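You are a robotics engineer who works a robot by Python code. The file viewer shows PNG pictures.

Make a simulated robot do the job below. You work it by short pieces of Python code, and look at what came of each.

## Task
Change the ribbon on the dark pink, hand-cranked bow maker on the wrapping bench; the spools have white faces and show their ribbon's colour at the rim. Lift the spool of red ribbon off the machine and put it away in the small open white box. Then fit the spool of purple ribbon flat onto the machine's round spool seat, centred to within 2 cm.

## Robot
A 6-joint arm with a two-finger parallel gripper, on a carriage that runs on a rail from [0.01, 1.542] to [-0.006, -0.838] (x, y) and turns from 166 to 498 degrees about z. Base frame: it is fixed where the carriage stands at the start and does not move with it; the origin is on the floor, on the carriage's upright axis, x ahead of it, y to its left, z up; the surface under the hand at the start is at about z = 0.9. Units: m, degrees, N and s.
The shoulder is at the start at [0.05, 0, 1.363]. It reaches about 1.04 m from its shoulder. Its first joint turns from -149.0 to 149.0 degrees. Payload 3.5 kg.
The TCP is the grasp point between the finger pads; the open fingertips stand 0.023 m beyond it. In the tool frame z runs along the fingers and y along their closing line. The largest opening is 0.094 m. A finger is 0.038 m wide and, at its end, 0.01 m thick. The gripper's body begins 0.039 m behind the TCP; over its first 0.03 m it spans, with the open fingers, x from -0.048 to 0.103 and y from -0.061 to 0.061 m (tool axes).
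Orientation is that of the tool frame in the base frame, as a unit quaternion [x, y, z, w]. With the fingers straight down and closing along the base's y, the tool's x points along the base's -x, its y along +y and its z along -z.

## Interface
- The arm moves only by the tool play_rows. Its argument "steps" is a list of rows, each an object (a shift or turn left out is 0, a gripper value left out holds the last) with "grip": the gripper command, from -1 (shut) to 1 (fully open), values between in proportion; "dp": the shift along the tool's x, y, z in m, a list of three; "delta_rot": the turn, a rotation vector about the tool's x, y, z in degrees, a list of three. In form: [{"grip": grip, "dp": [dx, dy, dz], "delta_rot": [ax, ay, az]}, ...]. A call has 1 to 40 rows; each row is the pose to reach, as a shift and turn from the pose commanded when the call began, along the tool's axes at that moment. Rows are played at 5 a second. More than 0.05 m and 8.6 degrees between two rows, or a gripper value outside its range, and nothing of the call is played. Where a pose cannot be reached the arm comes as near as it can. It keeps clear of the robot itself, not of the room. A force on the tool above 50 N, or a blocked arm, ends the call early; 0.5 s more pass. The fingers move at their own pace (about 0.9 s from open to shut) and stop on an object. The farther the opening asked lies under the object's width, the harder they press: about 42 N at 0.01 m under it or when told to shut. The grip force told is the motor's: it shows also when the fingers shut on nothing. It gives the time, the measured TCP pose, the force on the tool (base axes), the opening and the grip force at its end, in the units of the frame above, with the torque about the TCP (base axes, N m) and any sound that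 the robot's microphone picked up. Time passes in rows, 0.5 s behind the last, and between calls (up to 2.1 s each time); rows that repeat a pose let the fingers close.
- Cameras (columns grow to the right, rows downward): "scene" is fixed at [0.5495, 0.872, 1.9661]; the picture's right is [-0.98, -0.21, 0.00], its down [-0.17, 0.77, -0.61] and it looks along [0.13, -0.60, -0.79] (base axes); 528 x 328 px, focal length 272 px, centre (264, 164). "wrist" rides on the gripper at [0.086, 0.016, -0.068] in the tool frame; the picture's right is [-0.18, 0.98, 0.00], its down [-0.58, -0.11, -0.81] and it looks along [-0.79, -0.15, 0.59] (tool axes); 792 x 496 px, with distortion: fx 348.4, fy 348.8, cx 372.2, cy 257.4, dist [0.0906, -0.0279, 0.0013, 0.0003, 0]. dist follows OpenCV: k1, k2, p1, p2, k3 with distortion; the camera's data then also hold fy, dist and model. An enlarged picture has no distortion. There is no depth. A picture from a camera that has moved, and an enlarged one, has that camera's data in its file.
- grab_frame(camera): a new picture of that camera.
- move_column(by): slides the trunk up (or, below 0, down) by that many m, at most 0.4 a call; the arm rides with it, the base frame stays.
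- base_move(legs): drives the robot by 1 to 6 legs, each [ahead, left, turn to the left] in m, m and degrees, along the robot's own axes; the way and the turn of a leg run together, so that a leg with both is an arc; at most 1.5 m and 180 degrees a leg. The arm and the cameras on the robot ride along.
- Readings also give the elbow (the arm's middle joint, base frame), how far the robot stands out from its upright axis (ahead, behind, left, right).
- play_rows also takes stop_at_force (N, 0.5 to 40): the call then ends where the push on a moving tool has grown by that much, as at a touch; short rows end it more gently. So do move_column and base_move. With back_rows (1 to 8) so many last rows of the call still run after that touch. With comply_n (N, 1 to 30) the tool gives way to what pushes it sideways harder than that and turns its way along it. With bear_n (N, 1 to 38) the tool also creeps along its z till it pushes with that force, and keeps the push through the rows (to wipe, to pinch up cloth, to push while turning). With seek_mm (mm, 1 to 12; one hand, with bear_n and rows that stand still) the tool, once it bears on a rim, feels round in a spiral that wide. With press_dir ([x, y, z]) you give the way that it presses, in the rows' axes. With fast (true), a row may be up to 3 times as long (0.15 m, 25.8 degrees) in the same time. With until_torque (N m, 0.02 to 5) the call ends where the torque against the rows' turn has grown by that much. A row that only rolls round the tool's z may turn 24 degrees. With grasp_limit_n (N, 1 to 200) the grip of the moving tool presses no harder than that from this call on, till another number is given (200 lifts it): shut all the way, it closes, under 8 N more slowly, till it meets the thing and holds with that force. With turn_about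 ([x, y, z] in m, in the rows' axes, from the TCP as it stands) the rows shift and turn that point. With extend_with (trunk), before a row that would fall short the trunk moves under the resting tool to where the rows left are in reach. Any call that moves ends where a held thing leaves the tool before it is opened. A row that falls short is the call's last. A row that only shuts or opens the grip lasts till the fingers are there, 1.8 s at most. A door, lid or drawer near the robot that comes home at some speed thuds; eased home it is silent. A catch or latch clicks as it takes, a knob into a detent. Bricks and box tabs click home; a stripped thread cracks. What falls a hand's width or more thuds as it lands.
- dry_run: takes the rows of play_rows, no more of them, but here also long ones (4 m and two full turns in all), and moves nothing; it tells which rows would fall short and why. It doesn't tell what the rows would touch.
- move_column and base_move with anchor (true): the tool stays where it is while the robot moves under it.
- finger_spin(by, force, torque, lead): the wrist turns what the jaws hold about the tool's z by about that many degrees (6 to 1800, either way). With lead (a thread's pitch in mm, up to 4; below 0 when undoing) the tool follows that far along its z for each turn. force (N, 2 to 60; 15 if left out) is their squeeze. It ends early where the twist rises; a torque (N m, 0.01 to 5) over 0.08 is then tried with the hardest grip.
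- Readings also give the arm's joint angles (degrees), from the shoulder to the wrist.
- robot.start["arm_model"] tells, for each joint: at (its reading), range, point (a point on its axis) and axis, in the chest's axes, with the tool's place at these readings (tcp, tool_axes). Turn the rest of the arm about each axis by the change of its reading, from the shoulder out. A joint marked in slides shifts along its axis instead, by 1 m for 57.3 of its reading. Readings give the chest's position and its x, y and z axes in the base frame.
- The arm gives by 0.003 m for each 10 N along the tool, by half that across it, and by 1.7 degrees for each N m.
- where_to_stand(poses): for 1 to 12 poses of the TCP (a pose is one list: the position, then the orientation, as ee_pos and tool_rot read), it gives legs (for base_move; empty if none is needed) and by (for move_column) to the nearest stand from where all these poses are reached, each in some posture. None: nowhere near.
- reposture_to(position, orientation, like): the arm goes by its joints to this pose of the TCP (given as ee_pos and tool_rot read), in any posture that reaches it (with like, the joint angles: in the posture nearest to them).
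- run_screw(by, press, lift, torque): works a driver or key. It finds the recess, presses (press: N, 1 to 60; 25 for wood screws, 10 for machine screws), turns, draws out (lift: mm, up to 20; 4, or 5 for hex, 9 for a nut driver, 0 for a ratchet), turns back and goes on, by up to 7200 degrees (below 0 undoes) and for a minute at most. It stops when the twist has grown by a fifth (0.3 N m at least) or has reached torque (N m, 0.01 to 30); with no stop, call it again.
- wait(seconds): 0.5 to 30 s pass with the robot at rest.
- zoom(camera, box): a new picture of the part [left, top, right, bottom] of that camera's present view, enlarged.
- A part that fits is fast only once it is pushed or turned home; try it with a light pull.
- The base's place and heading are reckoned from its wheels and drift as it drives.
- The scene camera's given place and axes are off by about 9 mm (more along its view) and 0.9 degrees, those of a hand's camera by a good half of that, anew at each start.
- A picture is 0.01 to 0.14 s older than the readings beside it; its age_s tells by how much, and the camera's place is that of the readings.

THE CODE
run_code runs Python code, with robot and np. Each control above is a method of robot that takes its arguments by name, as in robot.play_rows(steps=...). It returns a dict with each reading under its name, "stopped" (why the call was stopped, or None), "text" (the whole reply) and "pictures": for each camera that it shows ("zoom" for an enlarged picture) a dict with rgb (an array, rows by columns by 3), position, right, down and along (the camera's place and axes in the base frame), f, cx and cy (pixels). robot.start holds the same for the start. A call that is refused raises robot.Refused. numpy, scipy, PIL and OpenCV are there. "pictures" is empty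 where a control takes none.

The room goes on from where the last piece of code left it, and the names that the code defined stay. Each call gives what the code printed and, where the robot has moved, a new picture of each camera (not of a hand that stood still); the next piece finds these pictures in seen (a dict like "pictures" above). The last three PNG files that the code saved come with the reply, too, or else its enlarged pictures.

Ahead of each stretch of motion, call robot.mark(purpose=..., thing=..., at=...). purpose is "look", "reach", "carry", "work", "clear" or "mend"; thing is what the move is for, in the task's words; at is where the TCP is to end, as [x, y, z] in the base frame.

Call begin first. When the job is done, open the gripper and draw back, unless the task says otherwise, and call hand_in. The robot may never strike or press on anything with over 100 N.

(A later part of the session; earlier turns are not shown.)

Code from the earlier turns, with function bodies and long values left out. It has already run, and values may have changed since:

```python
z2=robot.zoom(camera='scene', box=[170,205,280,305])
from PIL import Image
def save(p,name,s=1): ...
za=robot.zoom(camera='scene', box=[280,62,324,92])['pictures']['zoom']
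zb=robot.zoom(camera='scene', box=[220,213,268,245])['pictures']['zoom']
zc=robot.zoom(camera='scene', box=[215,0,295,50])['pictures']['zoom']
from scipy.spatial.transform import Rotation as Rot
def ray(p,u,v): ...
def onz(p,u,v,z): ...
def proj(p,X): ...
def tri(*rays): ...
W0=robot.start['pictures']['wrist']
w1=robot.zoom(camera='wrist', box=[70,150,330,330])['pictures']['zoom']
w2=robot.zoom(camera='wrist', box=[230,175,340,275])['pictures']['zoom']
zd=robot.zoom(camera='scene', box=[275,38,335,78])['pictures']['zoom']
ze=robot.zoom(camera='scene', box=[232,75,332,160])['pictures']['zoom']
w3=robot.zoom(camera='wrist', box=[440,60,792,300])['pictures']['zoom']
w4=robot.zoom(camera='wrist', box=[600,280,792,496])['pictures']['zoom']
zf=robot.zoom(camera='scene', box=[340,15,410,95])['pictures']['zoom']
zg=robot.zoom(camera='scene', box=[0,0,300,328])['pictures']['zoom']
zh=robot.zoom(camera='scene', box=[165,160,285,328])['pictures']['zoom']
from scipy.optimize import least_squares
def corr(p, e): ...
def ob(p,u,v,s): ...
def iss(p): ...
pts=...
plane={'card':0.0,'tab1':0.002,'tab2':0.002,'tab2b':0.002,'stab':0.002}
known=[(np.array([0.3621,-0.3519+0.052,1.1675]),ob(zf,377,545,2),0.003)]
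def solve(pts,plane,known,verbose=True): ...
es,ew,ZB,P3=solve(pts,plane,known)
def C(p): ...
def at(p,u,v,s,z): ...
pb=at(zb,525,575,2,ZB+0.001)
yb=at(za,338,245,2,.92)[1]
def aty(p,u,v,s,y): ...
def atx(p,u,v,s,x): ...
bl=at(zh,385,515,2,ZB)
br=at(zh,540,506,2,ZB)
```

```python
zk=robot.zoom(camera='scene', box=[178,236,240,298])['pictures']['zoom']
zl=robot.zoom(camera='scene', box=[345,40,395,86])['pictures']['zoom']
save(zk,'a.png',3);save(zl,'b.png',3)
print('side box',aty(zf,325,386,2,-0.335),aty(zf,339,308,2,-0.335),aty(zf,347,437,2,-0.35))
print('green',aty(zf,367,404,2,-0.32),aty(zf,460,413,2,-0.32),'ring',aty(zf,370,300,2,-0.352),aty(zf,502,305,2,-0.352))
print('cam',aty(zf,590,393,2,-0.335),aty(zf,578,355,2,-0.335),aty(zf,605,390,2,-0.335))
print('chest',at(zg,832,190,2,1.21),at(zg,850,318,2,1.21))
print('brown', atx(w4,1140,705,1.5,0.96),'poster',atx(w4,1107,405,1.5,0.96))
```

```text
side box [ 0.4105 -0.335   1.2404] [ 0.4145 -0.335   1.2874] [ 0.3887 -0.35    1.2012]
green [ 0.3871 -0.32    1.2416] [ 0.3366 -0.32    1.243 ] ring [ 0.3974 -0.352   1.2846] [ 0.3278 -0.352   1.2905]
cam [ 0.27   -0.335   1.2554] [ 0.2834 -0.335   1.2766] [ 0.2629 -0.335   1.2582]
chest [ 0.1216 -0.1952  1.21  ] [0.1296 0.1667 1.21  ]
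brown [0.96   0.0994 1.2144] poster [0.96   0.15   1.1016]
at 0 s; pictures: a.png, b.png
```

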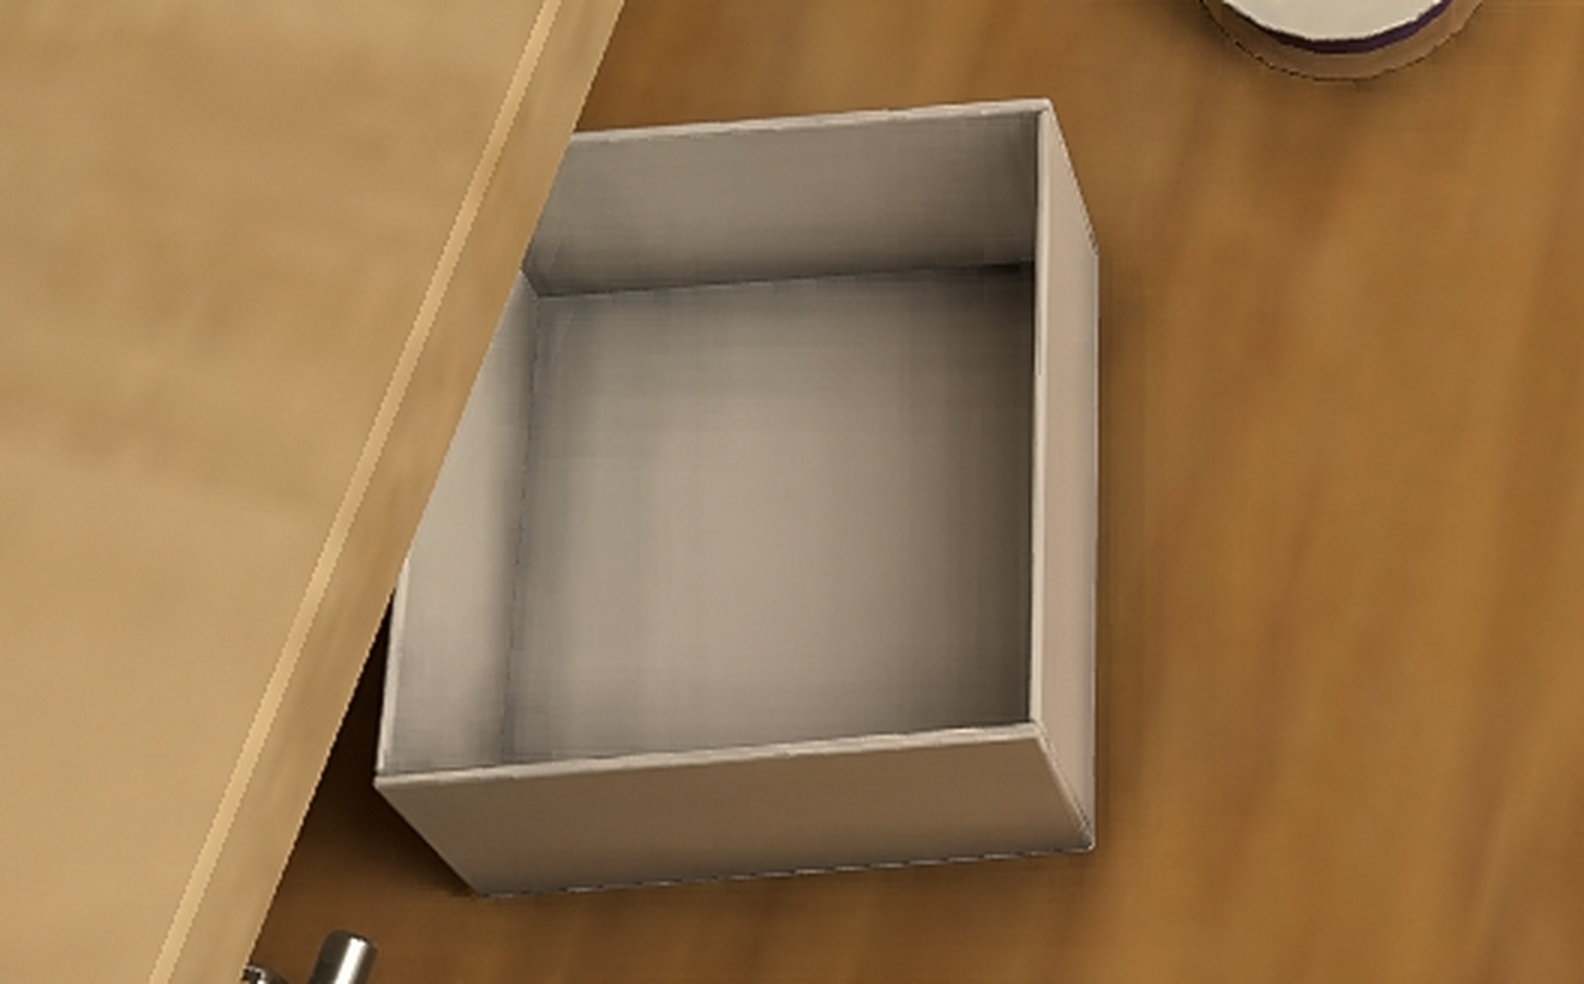

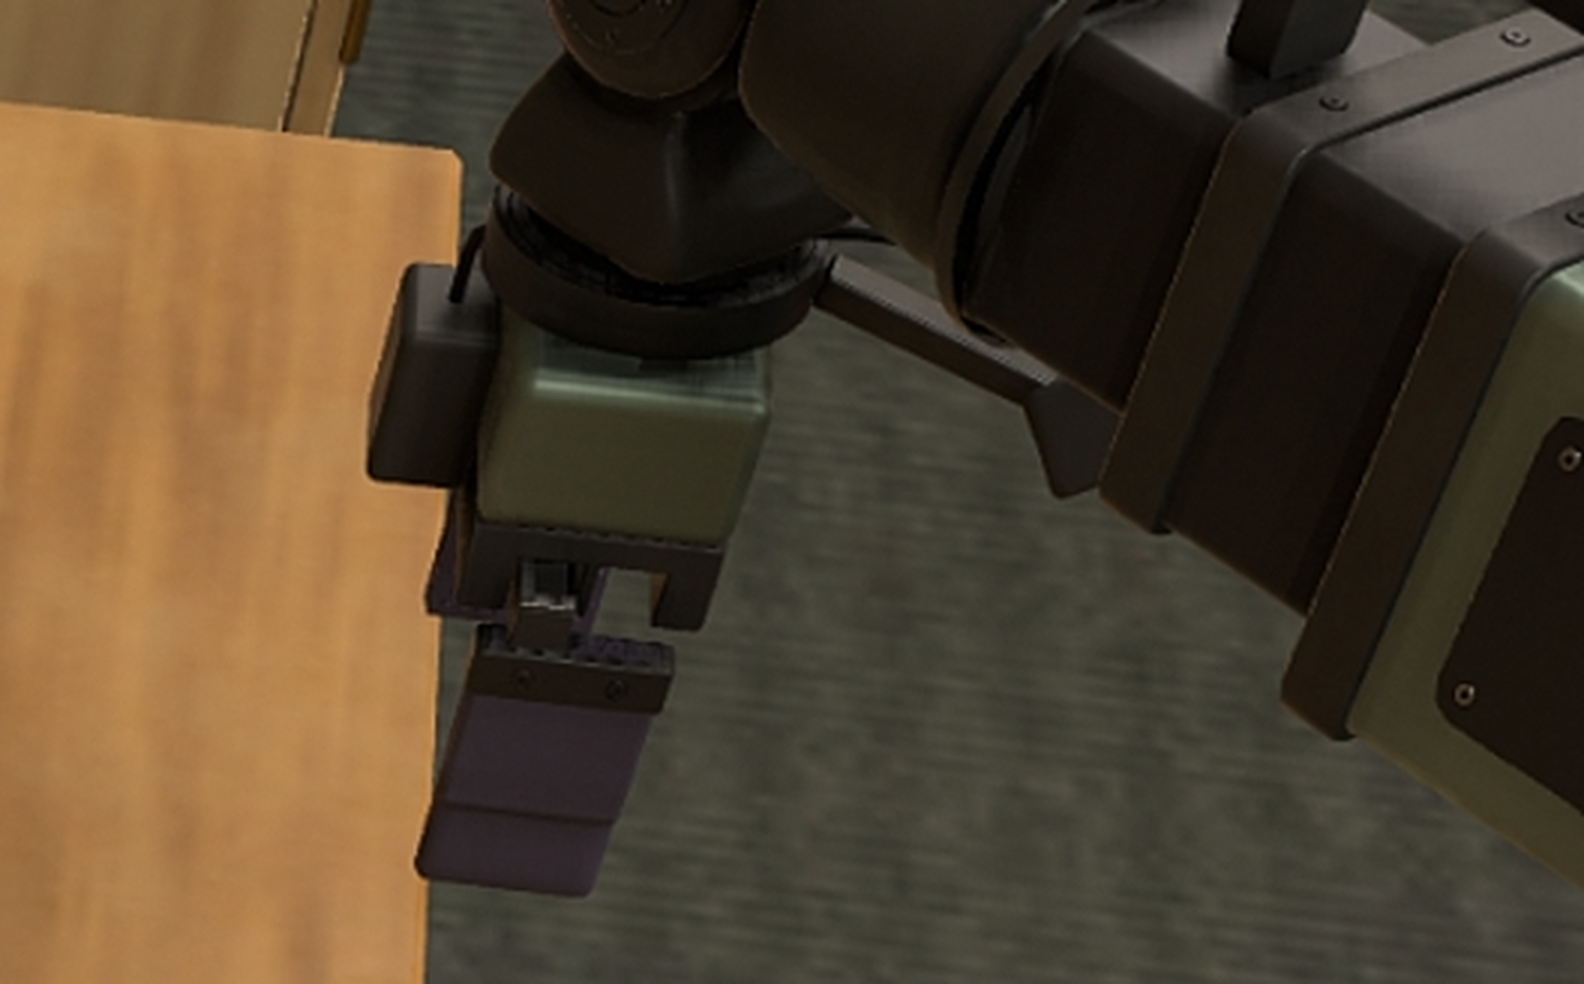

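```python
bot=[at(zk,u,v,3,ZB) for u,v in [(480,896),(1094,850),(1098,256)]]
print(bot)
for h in (0.07,0.08,0.09,0.1):
    top=[at(zk,u,v,3,ZB+h) for u,v in [(375,784),(1042,735),(1049,99)]]
    print(h,[ (t-b)[:2] for t,b in zip(top,bot)],np.linalg.norm(top[0]-top[1]),np.linalg.norm(top[1]-top[2]))
print('inner floor corner',at(zk,538,296,3,ZB+0.004),'inner top',[at(zk,u,v,3,ZB+.085) for u,v in [(386,773),(1031,721),(1038,112)]])

R0=Rot.from_quat([0,1,0,0])
def Ryaw(psi): return Rot.from_euler('z',psi,degrees=True)*R0
cmd={'p':np.array(robot.start['ee_pos']),'R':Rot.from_quat(robot.start['tool_rot']),'g':1.0}
def rows_from(poses,p0=None,R_0=None):
    p0=cmd['p'] if p0 is None else p0; R_0=cmd['R'] if R_0 is None else R_0
    out=[]
    for p,R,g in poses:
        out.append({'grip':float(g),'dp':[float(a) for a in R_0.inv().apply(np.array(p)-p0)],'delta_rot':[float(a) for a in (R_0.inv()*R).as_rotvec(degrees=True)]})
    return out
def ease(n,a=0.25):
    # trapezoid profile
    t=(np.arange(n)+.5)/n; v=np.minimum(1,np.minimum(t,1-t)/a+0.12); return np.cumsum(v)/v.sum()
def bez(ctrl,n,a=0.25):
    ctrl=np.array(ctrl,float);t=np.linspace(0,1,400);P=np.repeat(ctrl[None],400,0)
    while P.shape[1]>1: P=P[:,:-1]*(1-t)[:,None,None]+P[:,1:]*t[:,None,None]
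    P=P[:,0];s=np.r_[0,np.cumsum(np.linalg.norm(np.diff(P,axis=0),axis=1))];e=ease(n,a)
    return np.array([np.interp(e*s[-1],s,P[:,k]) for k in range(3)]).T,e
def chk(poses):
    P=np.array([cmd['p']]+[p for p,_,_ in poses]);Rs=[cmd['R']]+[R for _,R,_ in poses]
    print('n',len(poses),'max step',np.linalg.norm(np.diff(P,axis=0),axis=1).max(),'max rot',max(np.degrees((a.inv()*b).magnitude()) for a,b in zip(Rs,Rs[1:])))
def play(poses,**k):
    r=robot.play_rows(steps=rows_from(poses),**k)
    if r['stopped'] is None:
        cmd['p'],cmd['R'],cmd['g']=np.array(poses[-1][0]),poses[-1][1],poses[-1][2]
    else:
        cmd['p'],cmd['R']=np.array(r['ee_pos']),Rot.from_quat(r['tool_rot'])
    print(r['text']);return r
tgt=np.array([0.626,-0.585,1.02])
P,e=bez([cmd['p'],[0.54,-0.48,1.15],[0.626,-0.565,1.10],tgt],14)
poses1=[(p,Ryaw(-90*min(1,s/0.9)),1) for p,s in zip(P,e)]
chk(poses1);print(P)
print(robot.dry_run(steps=rows_from(poses1))['text'])
```

```text
[array([0.8631, 0.709 , 0.9001]), array([0.73  , 0.6691, 0.9001]), array([0.7698, 0.5378, 0.9001])]
0.07 [array([ 0.0099, -0.0052]), array([ 0.006 , -0.0063]), array([ 0.0079, -0.0113])] 0.14295953239580994 0.14249657962726164
0.08 [array([ 0.0066, -0.0035]), array([ 0.0041, -0.0042]), array([ 0.0056, -0.0078])] 0.14151569615924767 0.14105741903542085
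0.09 [array([ 0.0033, -0.0018]), array([ 0.0022, -0.0021]), array([ 0.0033, -0.0043])] 0.1400718599226852 0.13961825844358006
0.1 [array([ 0.0001, -0.0001]), array([ 0.0004, -0.    ]), array([ 0.001 , -0.0008])] 0.1386280236861228 0.13817909785173926
inner floor corner [0.9    0.5787 0.9041] inner top [array([0.8667, 0.7038, 0.9851]), array([0.7364, 0.6638, 0.9851]), array([0.7758, 0.5353, 0.9851])]
n 14 max step 0.0364085151758998 max rot 8.85627530364373
[[ 0.3697 -0.3574  1.1887]
 [ 0.3856 -0.3689  1.185 ]
 [ 0.4095 -0.3866  1.1789]
 [ 0.4379 -0.408   1.171 ]
 [ 0.4659 -0.4297  1.1623]
 [ 0.4933 -0.4515  1.1526]
 [ 0.5201 -0.4736  1.1415]
 [ 0.546  -0.4958  1.1287]
 [ 0.5705 -0.518   1.1136]
 [ 0.5929 -0.5398  1.0951]
 [ 0.6117 -0.5604  1.0717]
 [ 0.6223 -0.5751  1.0474]
 [ 0.6256 -0.5824  1.0292]
 [ 0.626  -0.585   1.02  ]]
would fall short: row 2, 3, 4, 5, 6, 7, 8, 9, 10, 11, 12, 13, 14 (row 2: the arm can't take that pose from this posture; short by 0.02 m and 5.0 degrees; no clear posture reaches the last pose from here; with extend_with the robot looks for a place from which the rows are in reach)
at 0 s; pictures: scene, wrist
```

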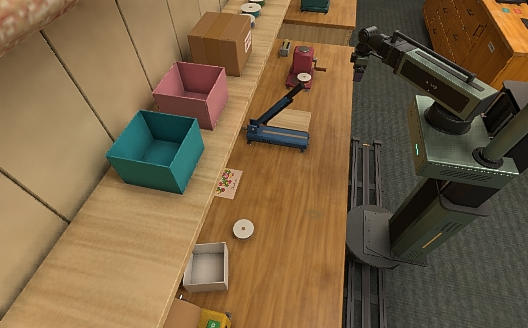

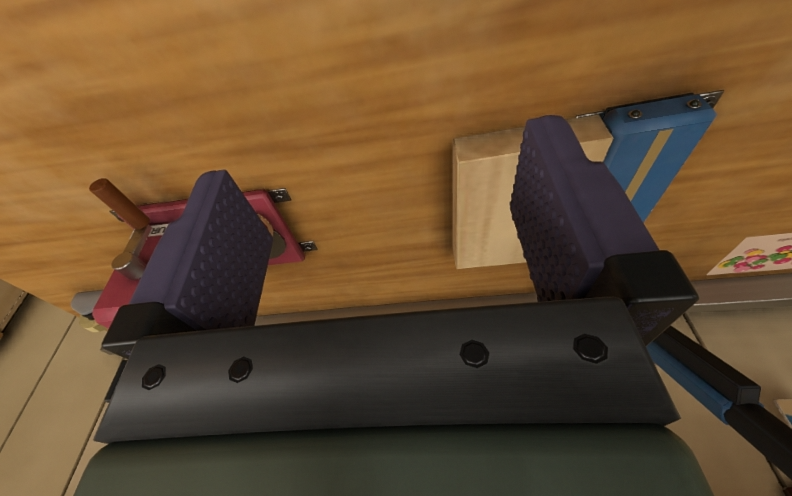

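```python
p0=cmd['p']
def dr(poses,lab):
    try: print(lab,'->',robot.dry_run(steps=rows_from(poses))['text'])
    except Exception as ex: print(lab,'EX',ex)
dr([(np.array([.626,-.585,p0[2]]),Ryaw(-90),1)],'level')
dr([(np.array([.626,-.585,p0[2]]),Ryaw(0),1)],'level no yaw')
for dz in (-.005,-.01,-.02,-.03,-.05,-.1,.02,.05):
    dr([(p0+[0,0,dz],Ryaw(0),1)],f'dz {dz}')
print(robot.where_to_stand(poses=[[.626,-.585,1.02]+list(Ryaw(-90).as_quat())])['text'])
print(robot.where_to_stand(poses=[[.626,-.596,0.945]+list(Ryaw(-90).as_quat())])['text'])
print(robot.where_to_stand(poses=[[.626,-.596,0.945]+list(Ryaw(-90).as_quat()),[.626,-.596,0.98]+list(Ryaw(-90).as_quat())])['text'])
```

```text
level -> every row is in reach
level no yaw -> every row is in reach
dz -0.005 -> would fall short: row 1 (row 1: the arm can't take that pose from this posture; short by 0.005 m and 0.0 degrees; no clear posture reaches the last pose from here; with extend_with the robot looks for a place from which the rows are in reach)
dz -0.01 -> would fall short: row 1 (row 1: the arm can't take that pose from this posture; short by 0.01 m and 0.0 degrees; no clear posture reaches the last pose from here; with extend_with the robot looks for a place from which the rows are in reach)
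dz -0.02 -> would fall short: row 1 (row 1: the arm can't take that pose from this posture; short by 0.02 m and 0.0 degrees; no clear posture reaches the last pose from here; with extend_with the robot looks for a place from which the rows are in reach)
dz -0.03 -> would fall short: row 1 (row 1: the arm can't take that pose from this posture; short by 0.03 m and 0.0 degrees; no clear posture reaches the last pose from here; with extend_with the robot looks for a place from which the rows are in reach)
dz -0.05 -> would fall short: row 1 (row 1: the arm can't take that pose from this posture; short by 0.049 m and 0.0 degrees; the last pose is in reach with the trunk moved by -0.05 m; with extend_with the robot looks for a place from which the rows are in reach)
dz -0.1 -> would fall short: row 1 (row 1: the arm can't take that pose from this posture; short by 0.099 m and 0.0 degrees; the last pose is in reach with the trunk moved by -0.1 m; with extend_with the robot looks for a place from which the rows are in reach)
dz 0.02 -> would fall short: row 1 (row 1: the arm can't take that pose from this posture; short by 0.02 m and 0.0 degrees; no clear posture reaches the last pose from here; with extend_with the robot looks for a place from which the rows are in reach)
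dz 0.05 -> would fall short: row 1 (row 1: the arm can't take that pose from this posture; short by 0.051 m and 0.0 degrees; the last pose is in reach with the trunk moved by 0.05 m; with extend_with the robot looks for a place from which the rows are in reach)
legs: None
by: None
legs: None
by: None
legs: None
by: None
at 0 s; pictures: scene, wrist
```

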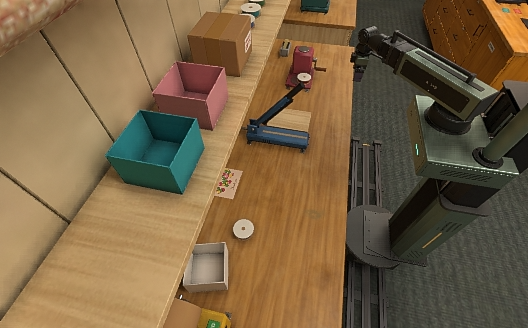

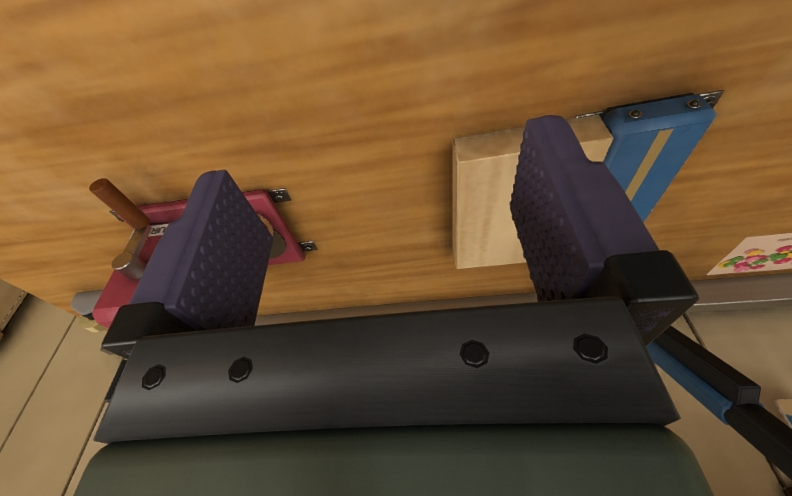

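```python
Rt=Rot.from_quat(robot.start['tool_rot']);pt=np.array(robot.start['ee_pos'])
for x in (.019,-.019):
    for y in (-.047,.047):
        print(x,y,proj(W0,pt+Rt.apply([x,y,.023])),proj(C(W0),pt+Rt.apply([x,y,.023])))
def column(by,**k):
    r=robot.move_column(by=float(by),**k)
    cmd['p']=np.array([cmd['p'][0],cmd['p'][1],r['ee_pos'][2]])
    print(r['text']);return r
robot.mark(purpose='reach',thing='spool of red ribbon',at=[0.626,-0.596,0.958])
r=column(-0.17)
z=cmd['p'][2]
P,e=bez([cmd['p'],[0.53,-0.44,z],[0.615,-0.50,z],[0.624,-0.56,z]],14)
t=np.arange(1,15)/14
er=ease(14,0.18)
poses=[(p,Ryaw(-90*s),1) for p,s in zip(P,er)]
chk(poses)
d=robot.dry_run(steps=rows_from(poses))['text'];print(d)
if 'every row' in d: r=play(poses)
```

```text
0.019 -0.047 [216.4683 168.9996] [221.7545 162.5142]
0.019 0.047 [517.0721 120.5131] [520.78   112.7003]
-0.019 -0.047 [266.8787 241.1309] [271.0987 235.1388]
-0.019 0.047 [501.5916 211.9209] [504.6527 205.2419]
clock: 2.5
ee_pos: [0.3617, -0.3508, 1.0209]
tool_rot: [-0.001, 1.0, 0.0, 0.0]
wrist_force: [0.4, -0.3, 0.9]
moment: [-0.01, -0.01, -0.02]
width: 0.0938
gripper_force: 0.0
joint angles: [48.3, 0.0, 2.2, 1.8, 0.0, -90.0, -48.3]
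elbow: [0.2937, -0.2748, 1.1919]
trunk travel left (down, up): [-0.718, 0.252]
robot x, y, heading: [-0.0041, 0.0006, 0.1]
stands out: [0.414, 0.287, 1.753, 1.049]
chest position: [-0.0002, 0.0, 1.1908]
chest axes: [[1.0, 0.0, 0.0], [0.0, 1.0, 0.0], [0.0, 0.0, 1.0]]
n 14 max step 0.03037426661872218 max rot 7.458171103861951
every row is in reach
clock: 5.6
ee_pos: [0.6236, -0.5604, 1.0198]
tool_rot: [0.708, 0.707, -0.001, -0.001]
wrist_force: [0.2, -0.1, 0.0]
moment: [-0.03, 0.0, -0.02]
width: 0.0938
gripper_force: 0.1
joint angles: [44.3, 0.0, 11.7, 11.4, -0.1, -90.1, 45.9]
elbow: [0.5539, -0.4909, 1.1943]
joints allow a turn about the tool's z of: [120.0, -210.0]
trunk travel left (down, up): [-0.718, 0.252]
robot x, y, heading: [-0.0041, 0.0006, 0.1]
stands out: [0.686, 0.287, 1.753, 1.049]
chest position: [-0.0002, 0.0, 1.1908]
chest axes: [[1.0, 0.0, 0.0], [0.0, 1.0, 0.0], [0.0, 0.0, 1.0]]
at 6 s; pictures: scene, wrist
```

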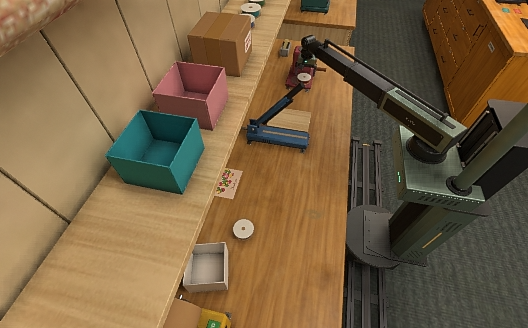

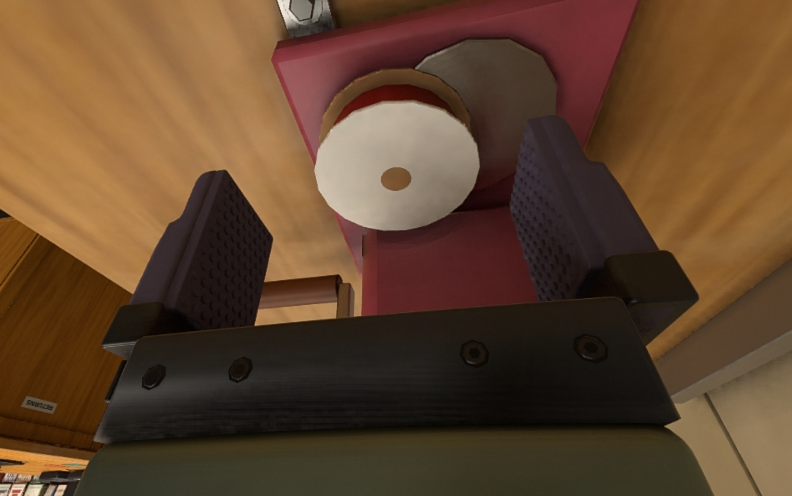

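```python
W1=seen['wrist'];r1=r
w5=robot.zoom(camera='wrist', box=[250,0,650,250])['pictures']['zoom']
w6=robot.zoom(camera='wrist', box=[150,100,620,380])['pictures']['zoom']
zm=robot.zoom(camera='scene', box=[275,32,345,92])['pictures']['zoom']
save(w5,'a.png',2);save(w6,'b.png',2);save(zm,'c.png',3)
print({k:v for k,v in W1.items() if k!='rgb'})
```

```text
{'position': array([ 0.6412, -0.4756,  1.0895]), 'right': array([ 0.9825, -0.1861, -0.0029]), 'down': array([-0.1076, -0.5807,  0.8069]), 'along': array([-0.1519, -0.7925, -0.5906]), 'f': 348.4, 'cx': 372.2, 'cy': 257.4, 'fy': 348.8, 'dist': array([ 0.0906, -0.0279,  0.0013,  0.0003,  0.    ]), 'model': 'radial', 'age_s': 0.109}
at 6 s; pictures: a.png, b.png, c.png
```

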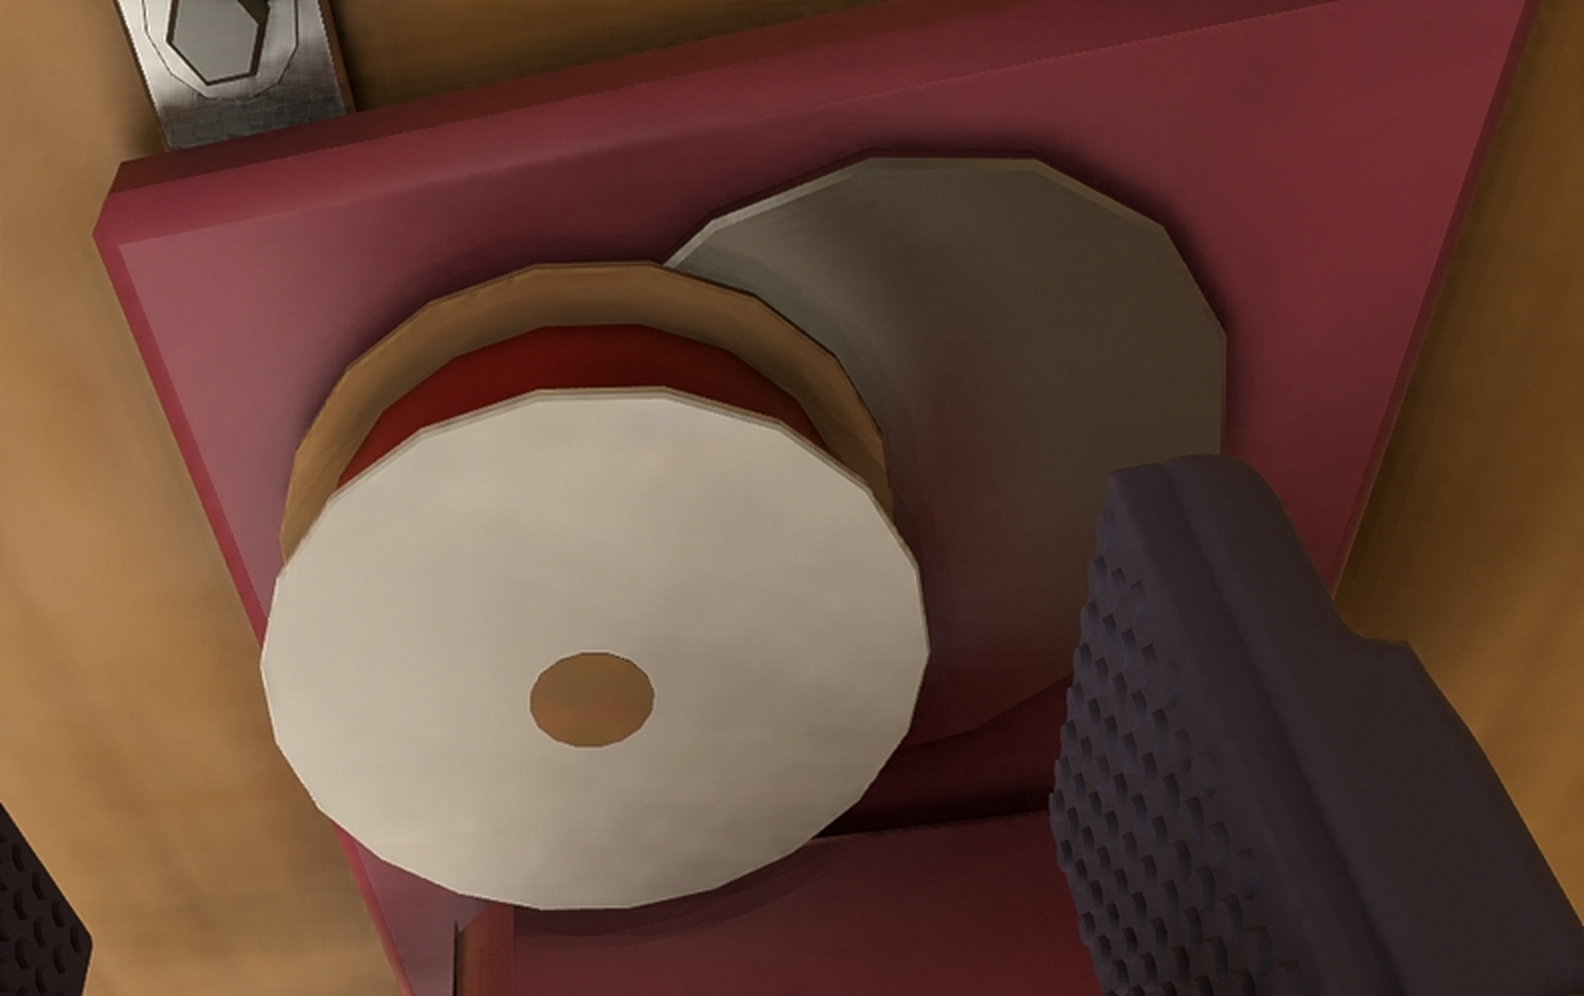

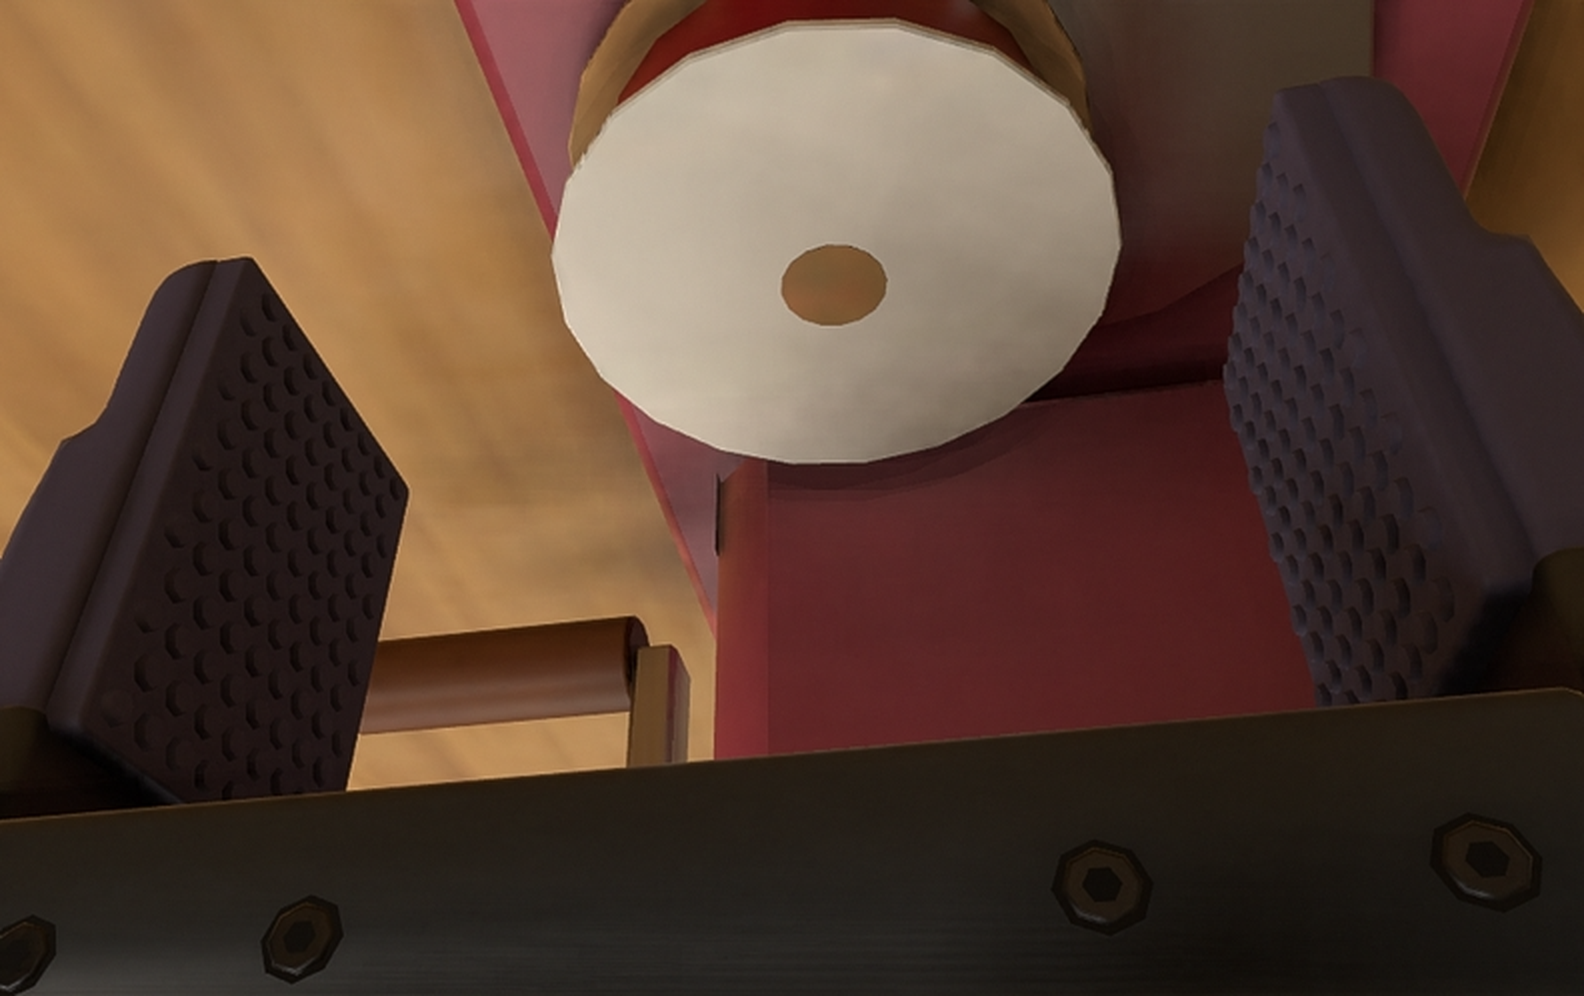

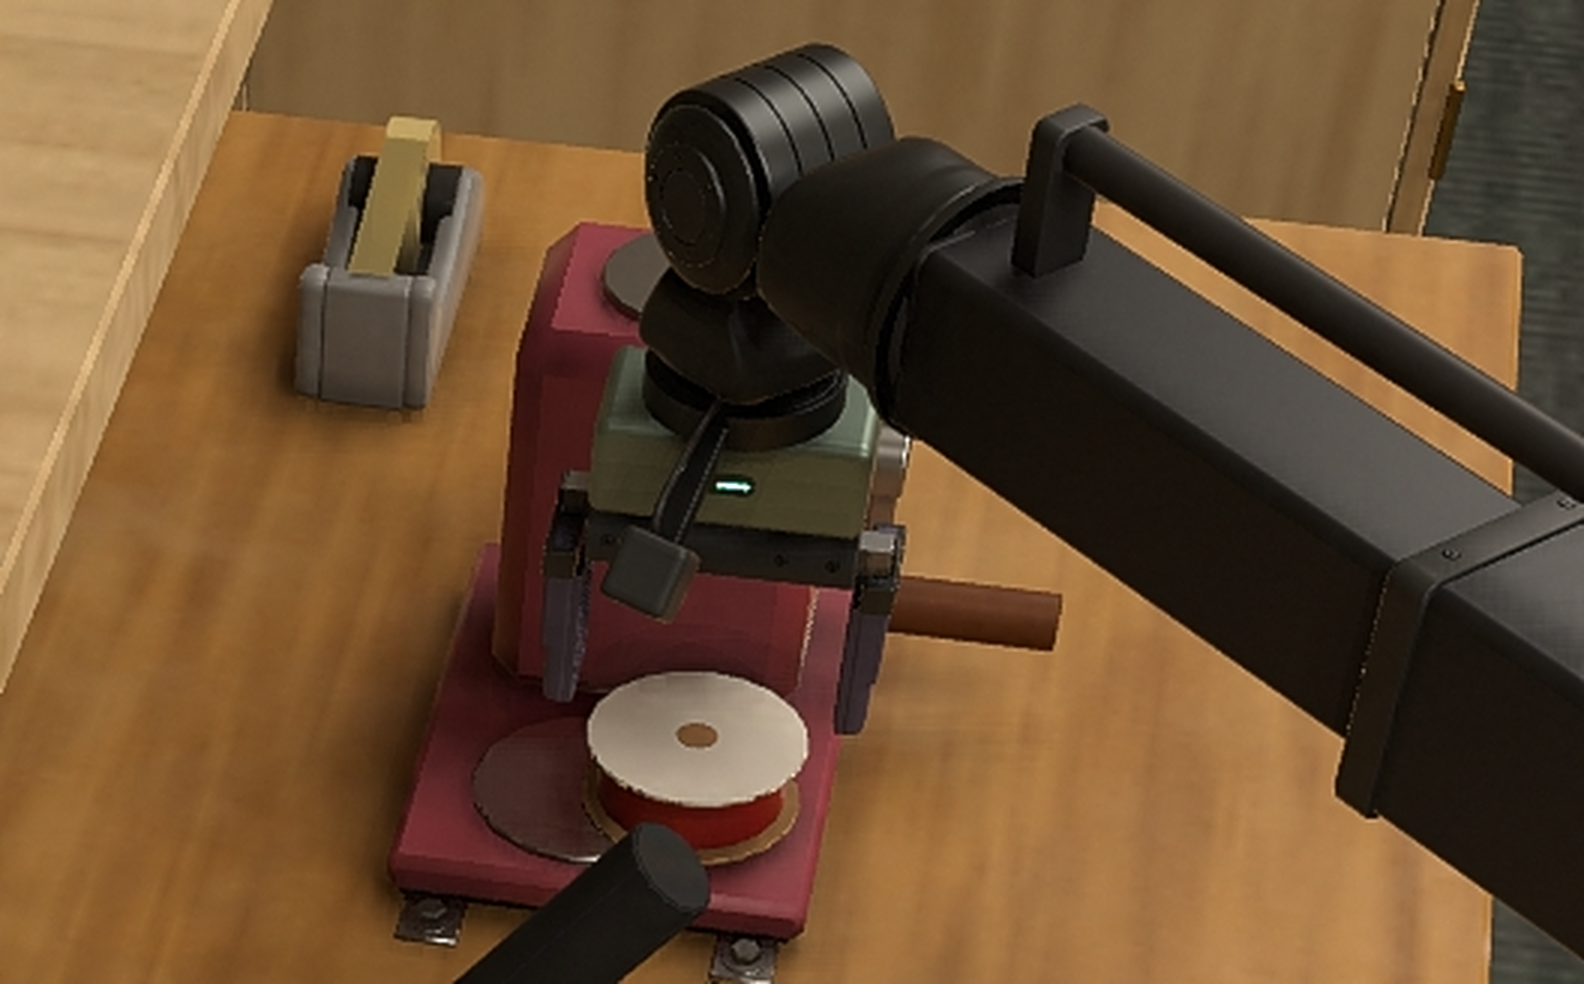

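```python
pts['red']=[ob(za,577,325,2),ob(w5,592,701,2)]
pts['bolt1'].append(ob(w5,215,32,2))
pts['bc_near']=[ob(w2,430,176,1.5),ob(w5,119,245,2)]
R1=Rot.from_quat(r1['tool_rot']);p1=np.array(r1['ee_pos'])
known2=known+[(p1+R1.apply([0.017,0.051,0.023]),ob(zm,558,697,3),0.002),(p1+R1.apply([0.017,-0.051,0.023]),ob(zm,849,731,3),0.002)]
es,ew,ZB,P3=solve(pts,plane,known2)
def circ(P):
    P=np.array(P);A=np.c_[2*P[:,:2],np.ones(len(P))];s=np.linalg.lstsq(A,(P[:,:2]**2).sum(1),rcond=None)[0];rr=np.sqrt(s[2]+s[0]**2+s[1]**2)
    return s[:2],rr,np.std(np.linalg.norm(P[:,:2]-s[:2],axis=1))
zr=P3['red'][2]
rim=[(538,394),(665,393),(779,428),(867,492),(917,570),(929,652),(908,728),(862,796),(795,850),(714,889),(626,909),(541,909),(455,892),(380,857),(318,805),(277,740),(261,660),(278,577),(334,496),(421,433)]
print('red rim',circ([at(w5,u,v,2,zr) for u,v in rim]))
low=[(298,446),(347,369),(429,304),(530,266),(648,264),(755,296),(834,357),(881,436)]
seatv=[(713,221),(870,155),(1036,159),(1163,226),(1226,335),(975,733)]
for z in (0.92,0.923,0.926):
    print(z,'low',circ([at(w5,u,v,2,z) for u,v in low]),'seat',circ([at(w5,u,v,2,z) for u,v in seatv]))
print('housing foot',at(w5,1045,812,2,P3['bc_near'][2]),at(w5,830,837,2,P3['bc_near'][2]))
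# fingertips in tool frame
for u,v in [(248,258),(409,490),(1276,93),(1224,380)]:
    p,uu,vv=ob(w6,u,v,2);X=onz(C(p),uu,vv,p1[2]-0.023);print('tip',R1.inv().apply(X-p1))
# camera housing low corner from two scene views
Rs=Rot.from_quat(robot.start['tool_rot']);ps=np.array(robot.start['ee_pos'])
def toolray(p,u,v,s,R,pp):
    p,u,v=ob(p,u,v,s);o,d=ray(C(p),u,v);return R.inv().apply(o-pp),R.inv().apply(d)
for a in [(660,620),(603,592),(675,617)]:
    print(a,tri(toolray(zl,1062,497,3,Rs,ps),toolray(zm,*a,3,R1,p1)))
```

```text
cost 5.312021906714957 es [-0.4718 -0.3302 -0.2579] [-0.0004  0.0047  0.0033] ew [-0.3741 -0.4017  0.0878] [-0.0023  0.001  -0.002 ] zb 0.8983408897771954 0.002214999013078975
bolt1 [ 0.5944 -0.5319  0.9062] [0.0013 0.0014 0.0022] [0.0002 0.0004 0.0002]
bolt2 [ 0.7136 -0.5316  0.9058] [0.0019 0.0023 0.0026] [0.0001 0.0001]
tab1 [ 0.5823 -0.5199  0.9003] [0.0015 0.002  0.0023] [0.0001 0.0001]
tab2 [ 0.7249 -0.5198  0.9001] [0.0018 0.0022 0.0023] [0.0004 0.0004]
tab2b [ 0.7019 -0.5195  0.9003] [0.0018 0.0022 0.0023] [0.0001 0.0001]
crank [ 0.4994 -0.7012  0.9499] [0.0016 0.0038 0.0031] [0.0002 0.0002]
hub [ 0.5665 -0.7014  1.0093] [0.0017 0.0032 0.0026] [0.0002 0.0002]
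bc_far [ 0.7286 -0.5472  0.9177] [0.0019 0.0024 0.0026] [0.0005 0.0005]
block [ 0.5469 -0.291   0.9431] [0.0017 0.0019 0.0022] [0.0003 0.0003]
scr1 [ 0.5326 -0.1193  0.9279] [0.0021 0.0024 0.0023] [0.0003 0.0003]
scr2 [ 0.533  -0.0689  0.9277] [0.0022 0.0026 0.0023] [0.0002 0.0002]
str1 [ 0.5464 -0.0999  0.945 ] [0.0021 0.0025 0.0022] [0.0006 0.0006]
str2 [ 0.5462 -0.0883  0.9455] [0.0021 0.0026 0.0023] [0.0002 0.0002]
stab [ 0.5443 -0.0269  0.9008] [0.0024 0.0028 0.0022] [0.0002 0.0002]
card [0.8217 0.1444 0.8982] [0.0034 0.0037 0.0025] [0.0007 0.0007]
bar [ 0.6377 -0.095   1.1731] [0.004  0.0049 0.0039] [0.0007 0.0007]
red [ 0.6264 -0.6017  0.9473] [0.0014 0.006  0.0054] [0.0002 0.0002]
bc_near [ 0.5788 -0.5465  0.9193] [0.0015 0.0014 0.0025] [0.0002 0.0002]
red rim (array([ 0.6262, -0.6014]), np.float64(0.04309738528645935), np.float64(0.00014009153758081334))
0.92 low (array([ 0.6261, -0.6011]), np.float64(0.042993174840620915), np.float64(6.05795725452943e-05)) seat (array([ 0.665 , -0.6005]), np.float64(0.047195083778346136), np.float64(0.000131068777355079))
0.923 low (array([ 0.6264, -0.5988]), np.float64(0.0422408808458443), np.float64(5.951955200018231e-05)) seat (array([ 0.6646, -0.5983]), np.float64(0.0463692648375391), np.float64(0.00012877533765281185))
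0.926 low (array([ 0.6266, -0.5966]), np.float64(0.04148858685107451), np.float64(5.845953145503785e-05)) seat (array([ 0.6641, -0.5961]), np.float64(0.04554344589673315), np.float64(0.00012648189795056288))
housing foot [ 0.6964 -0.6657  0.9193] [ 0.6603 -0.6652  0.9193]
tip [ 0.0169 -0.0497  0.0231]
tip [-0.0205 -0.0492  0.0231]
tip [0.0169 0.0478 0.0229]
tip [-0.019   0.0475  0.0229]
(660, 620) (array([ 0.0938,  0.0137, -0.0624]), [np.float64(0.0005864545271205425), np.float64(0.000586454527120668)])
(603, 592) (array([ 0.0909,  0.0327, -0.071 ]), [np.float64(0.0019404745021081786), np.float64(0.00194047450210825)])
(675, 617) (array([ 0.0935,  0.01  , -0.0621]), [np.float64(0.0024992128218122495), np.float64(0.0024992128218123237)])
at 6 s; pictures: none, as the robot has not moved
```

```python
def line(tp,R=None,n=4,g=None,a=0.35):
    z=cmd['p'][2];tp=np.array([tp[0],tp[1],z]);R=cmd['R'] if R is None else R;g=cmd['g'] if g is None else g
    rv=(R*cmd['R'].inv()).as_rotvec()
    return [(cmd['p']+(tp-cmd['p'])*s,Rot.from_rotvec(rv*s)*cmd['R'],g) for s in ease(n,a)]
robot.mark(purpose='reach',thing='spool of red ribbon',at=[0.627,-0.599,0.958])
r=play(line([0.6271,-0.5985],n=4))
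r=column(0.958-r['ee_pos'][2],stop_at_force=6)
```

```text
clock: 6.8
ee_pos: [0.6272, -0.5975, 1.0213]
tool_rot: [0.707, 0.707, -0.001, -0.001]
wrist_force: [0.1, -0.1, -0.2]
moment: [0.04, 0.02, 0.04]
width: 0.0938
gripper_force: 0.2
joint angles: [46.0, 0.0, 12.5, 12.2, -0.1, -90.1, 44.0]
elbow: [0.5587, -0.5269, 1.1905]
joints allow a turn about the tool's z of: [120.0, -210.0]
trunk travel left (down, up): [-0.718, 0.252]
robot x, y, heading: [-0.0041, 0.0006, 0.1]
stands out: [0.688, 0.287, 1.753, 1.049]
chest position: [-0.0002, 0.0, 1.1908]
chest axes: [[1.0, 0.0, 0.0], [0.0, 1.0, 0.0], [0.0, 0.0, 1.0]]
clock: 10.3
ee_pos: [0.6263, -0.5968, 0.9734]
tool_rot: [0.707, 0.707, 0.001, 0.002]
wrist_force: [-0.2, 0.9, 3.3]
moment: [0.03, -0.1, 0.03]
width: 0.0938
gripper_force: 0.1
joint angles: [46.0, 0.0, 12.5, 12.1, 0.1, -89.8, 44.0]
elbow: [0.5569, -0.5278, 1.1471]
trunk travel left (down, up): [-0.672, 0.298]
robot x, y, heading: [-0.0041, 0.0006, 0.1]
stands out: [0.688, 0.287, 1.753, 1.049]
chest position: [0.0008, -0.0001, 1.1452]
chest axes: [[1.0, 0.0001, 0.0002], [-0.0001, 1.0, -0.0002], [-0.0002, 0.0002, 1.0]]
stopped: the force on the tool changed by as much as was asked; the commanded pose is now the measured one
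at 10 s; pictures: scene, wrist
```

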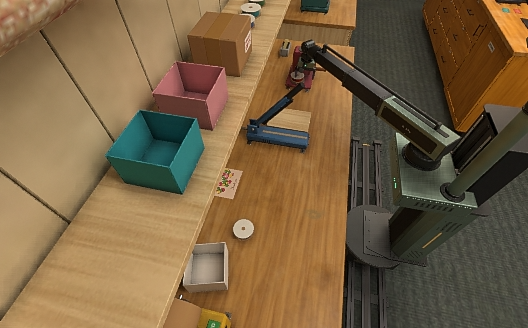

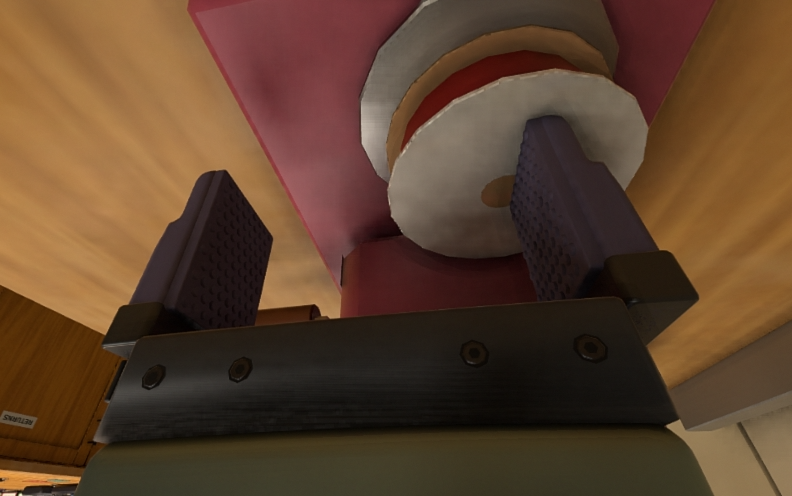

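```python
r2=r
w7=robot.zoom(camera='wrist', box=[300,0,720,280])['pictures']['zoom']
zn=robot.zoom(camera='scene', box=[275,42,335,92])['pictures']['zoom']
save(w7,'a.png',2);save(zn,'b.png',3)
Image.fromarray(robot.grab_frame(camera='scene')['pictures']['scene']['rgb']).resize((1584,984),Image.LANCZOS).save('c.png')
```

```text
at 10 s; pictures: a.png, b.png, c.png
```

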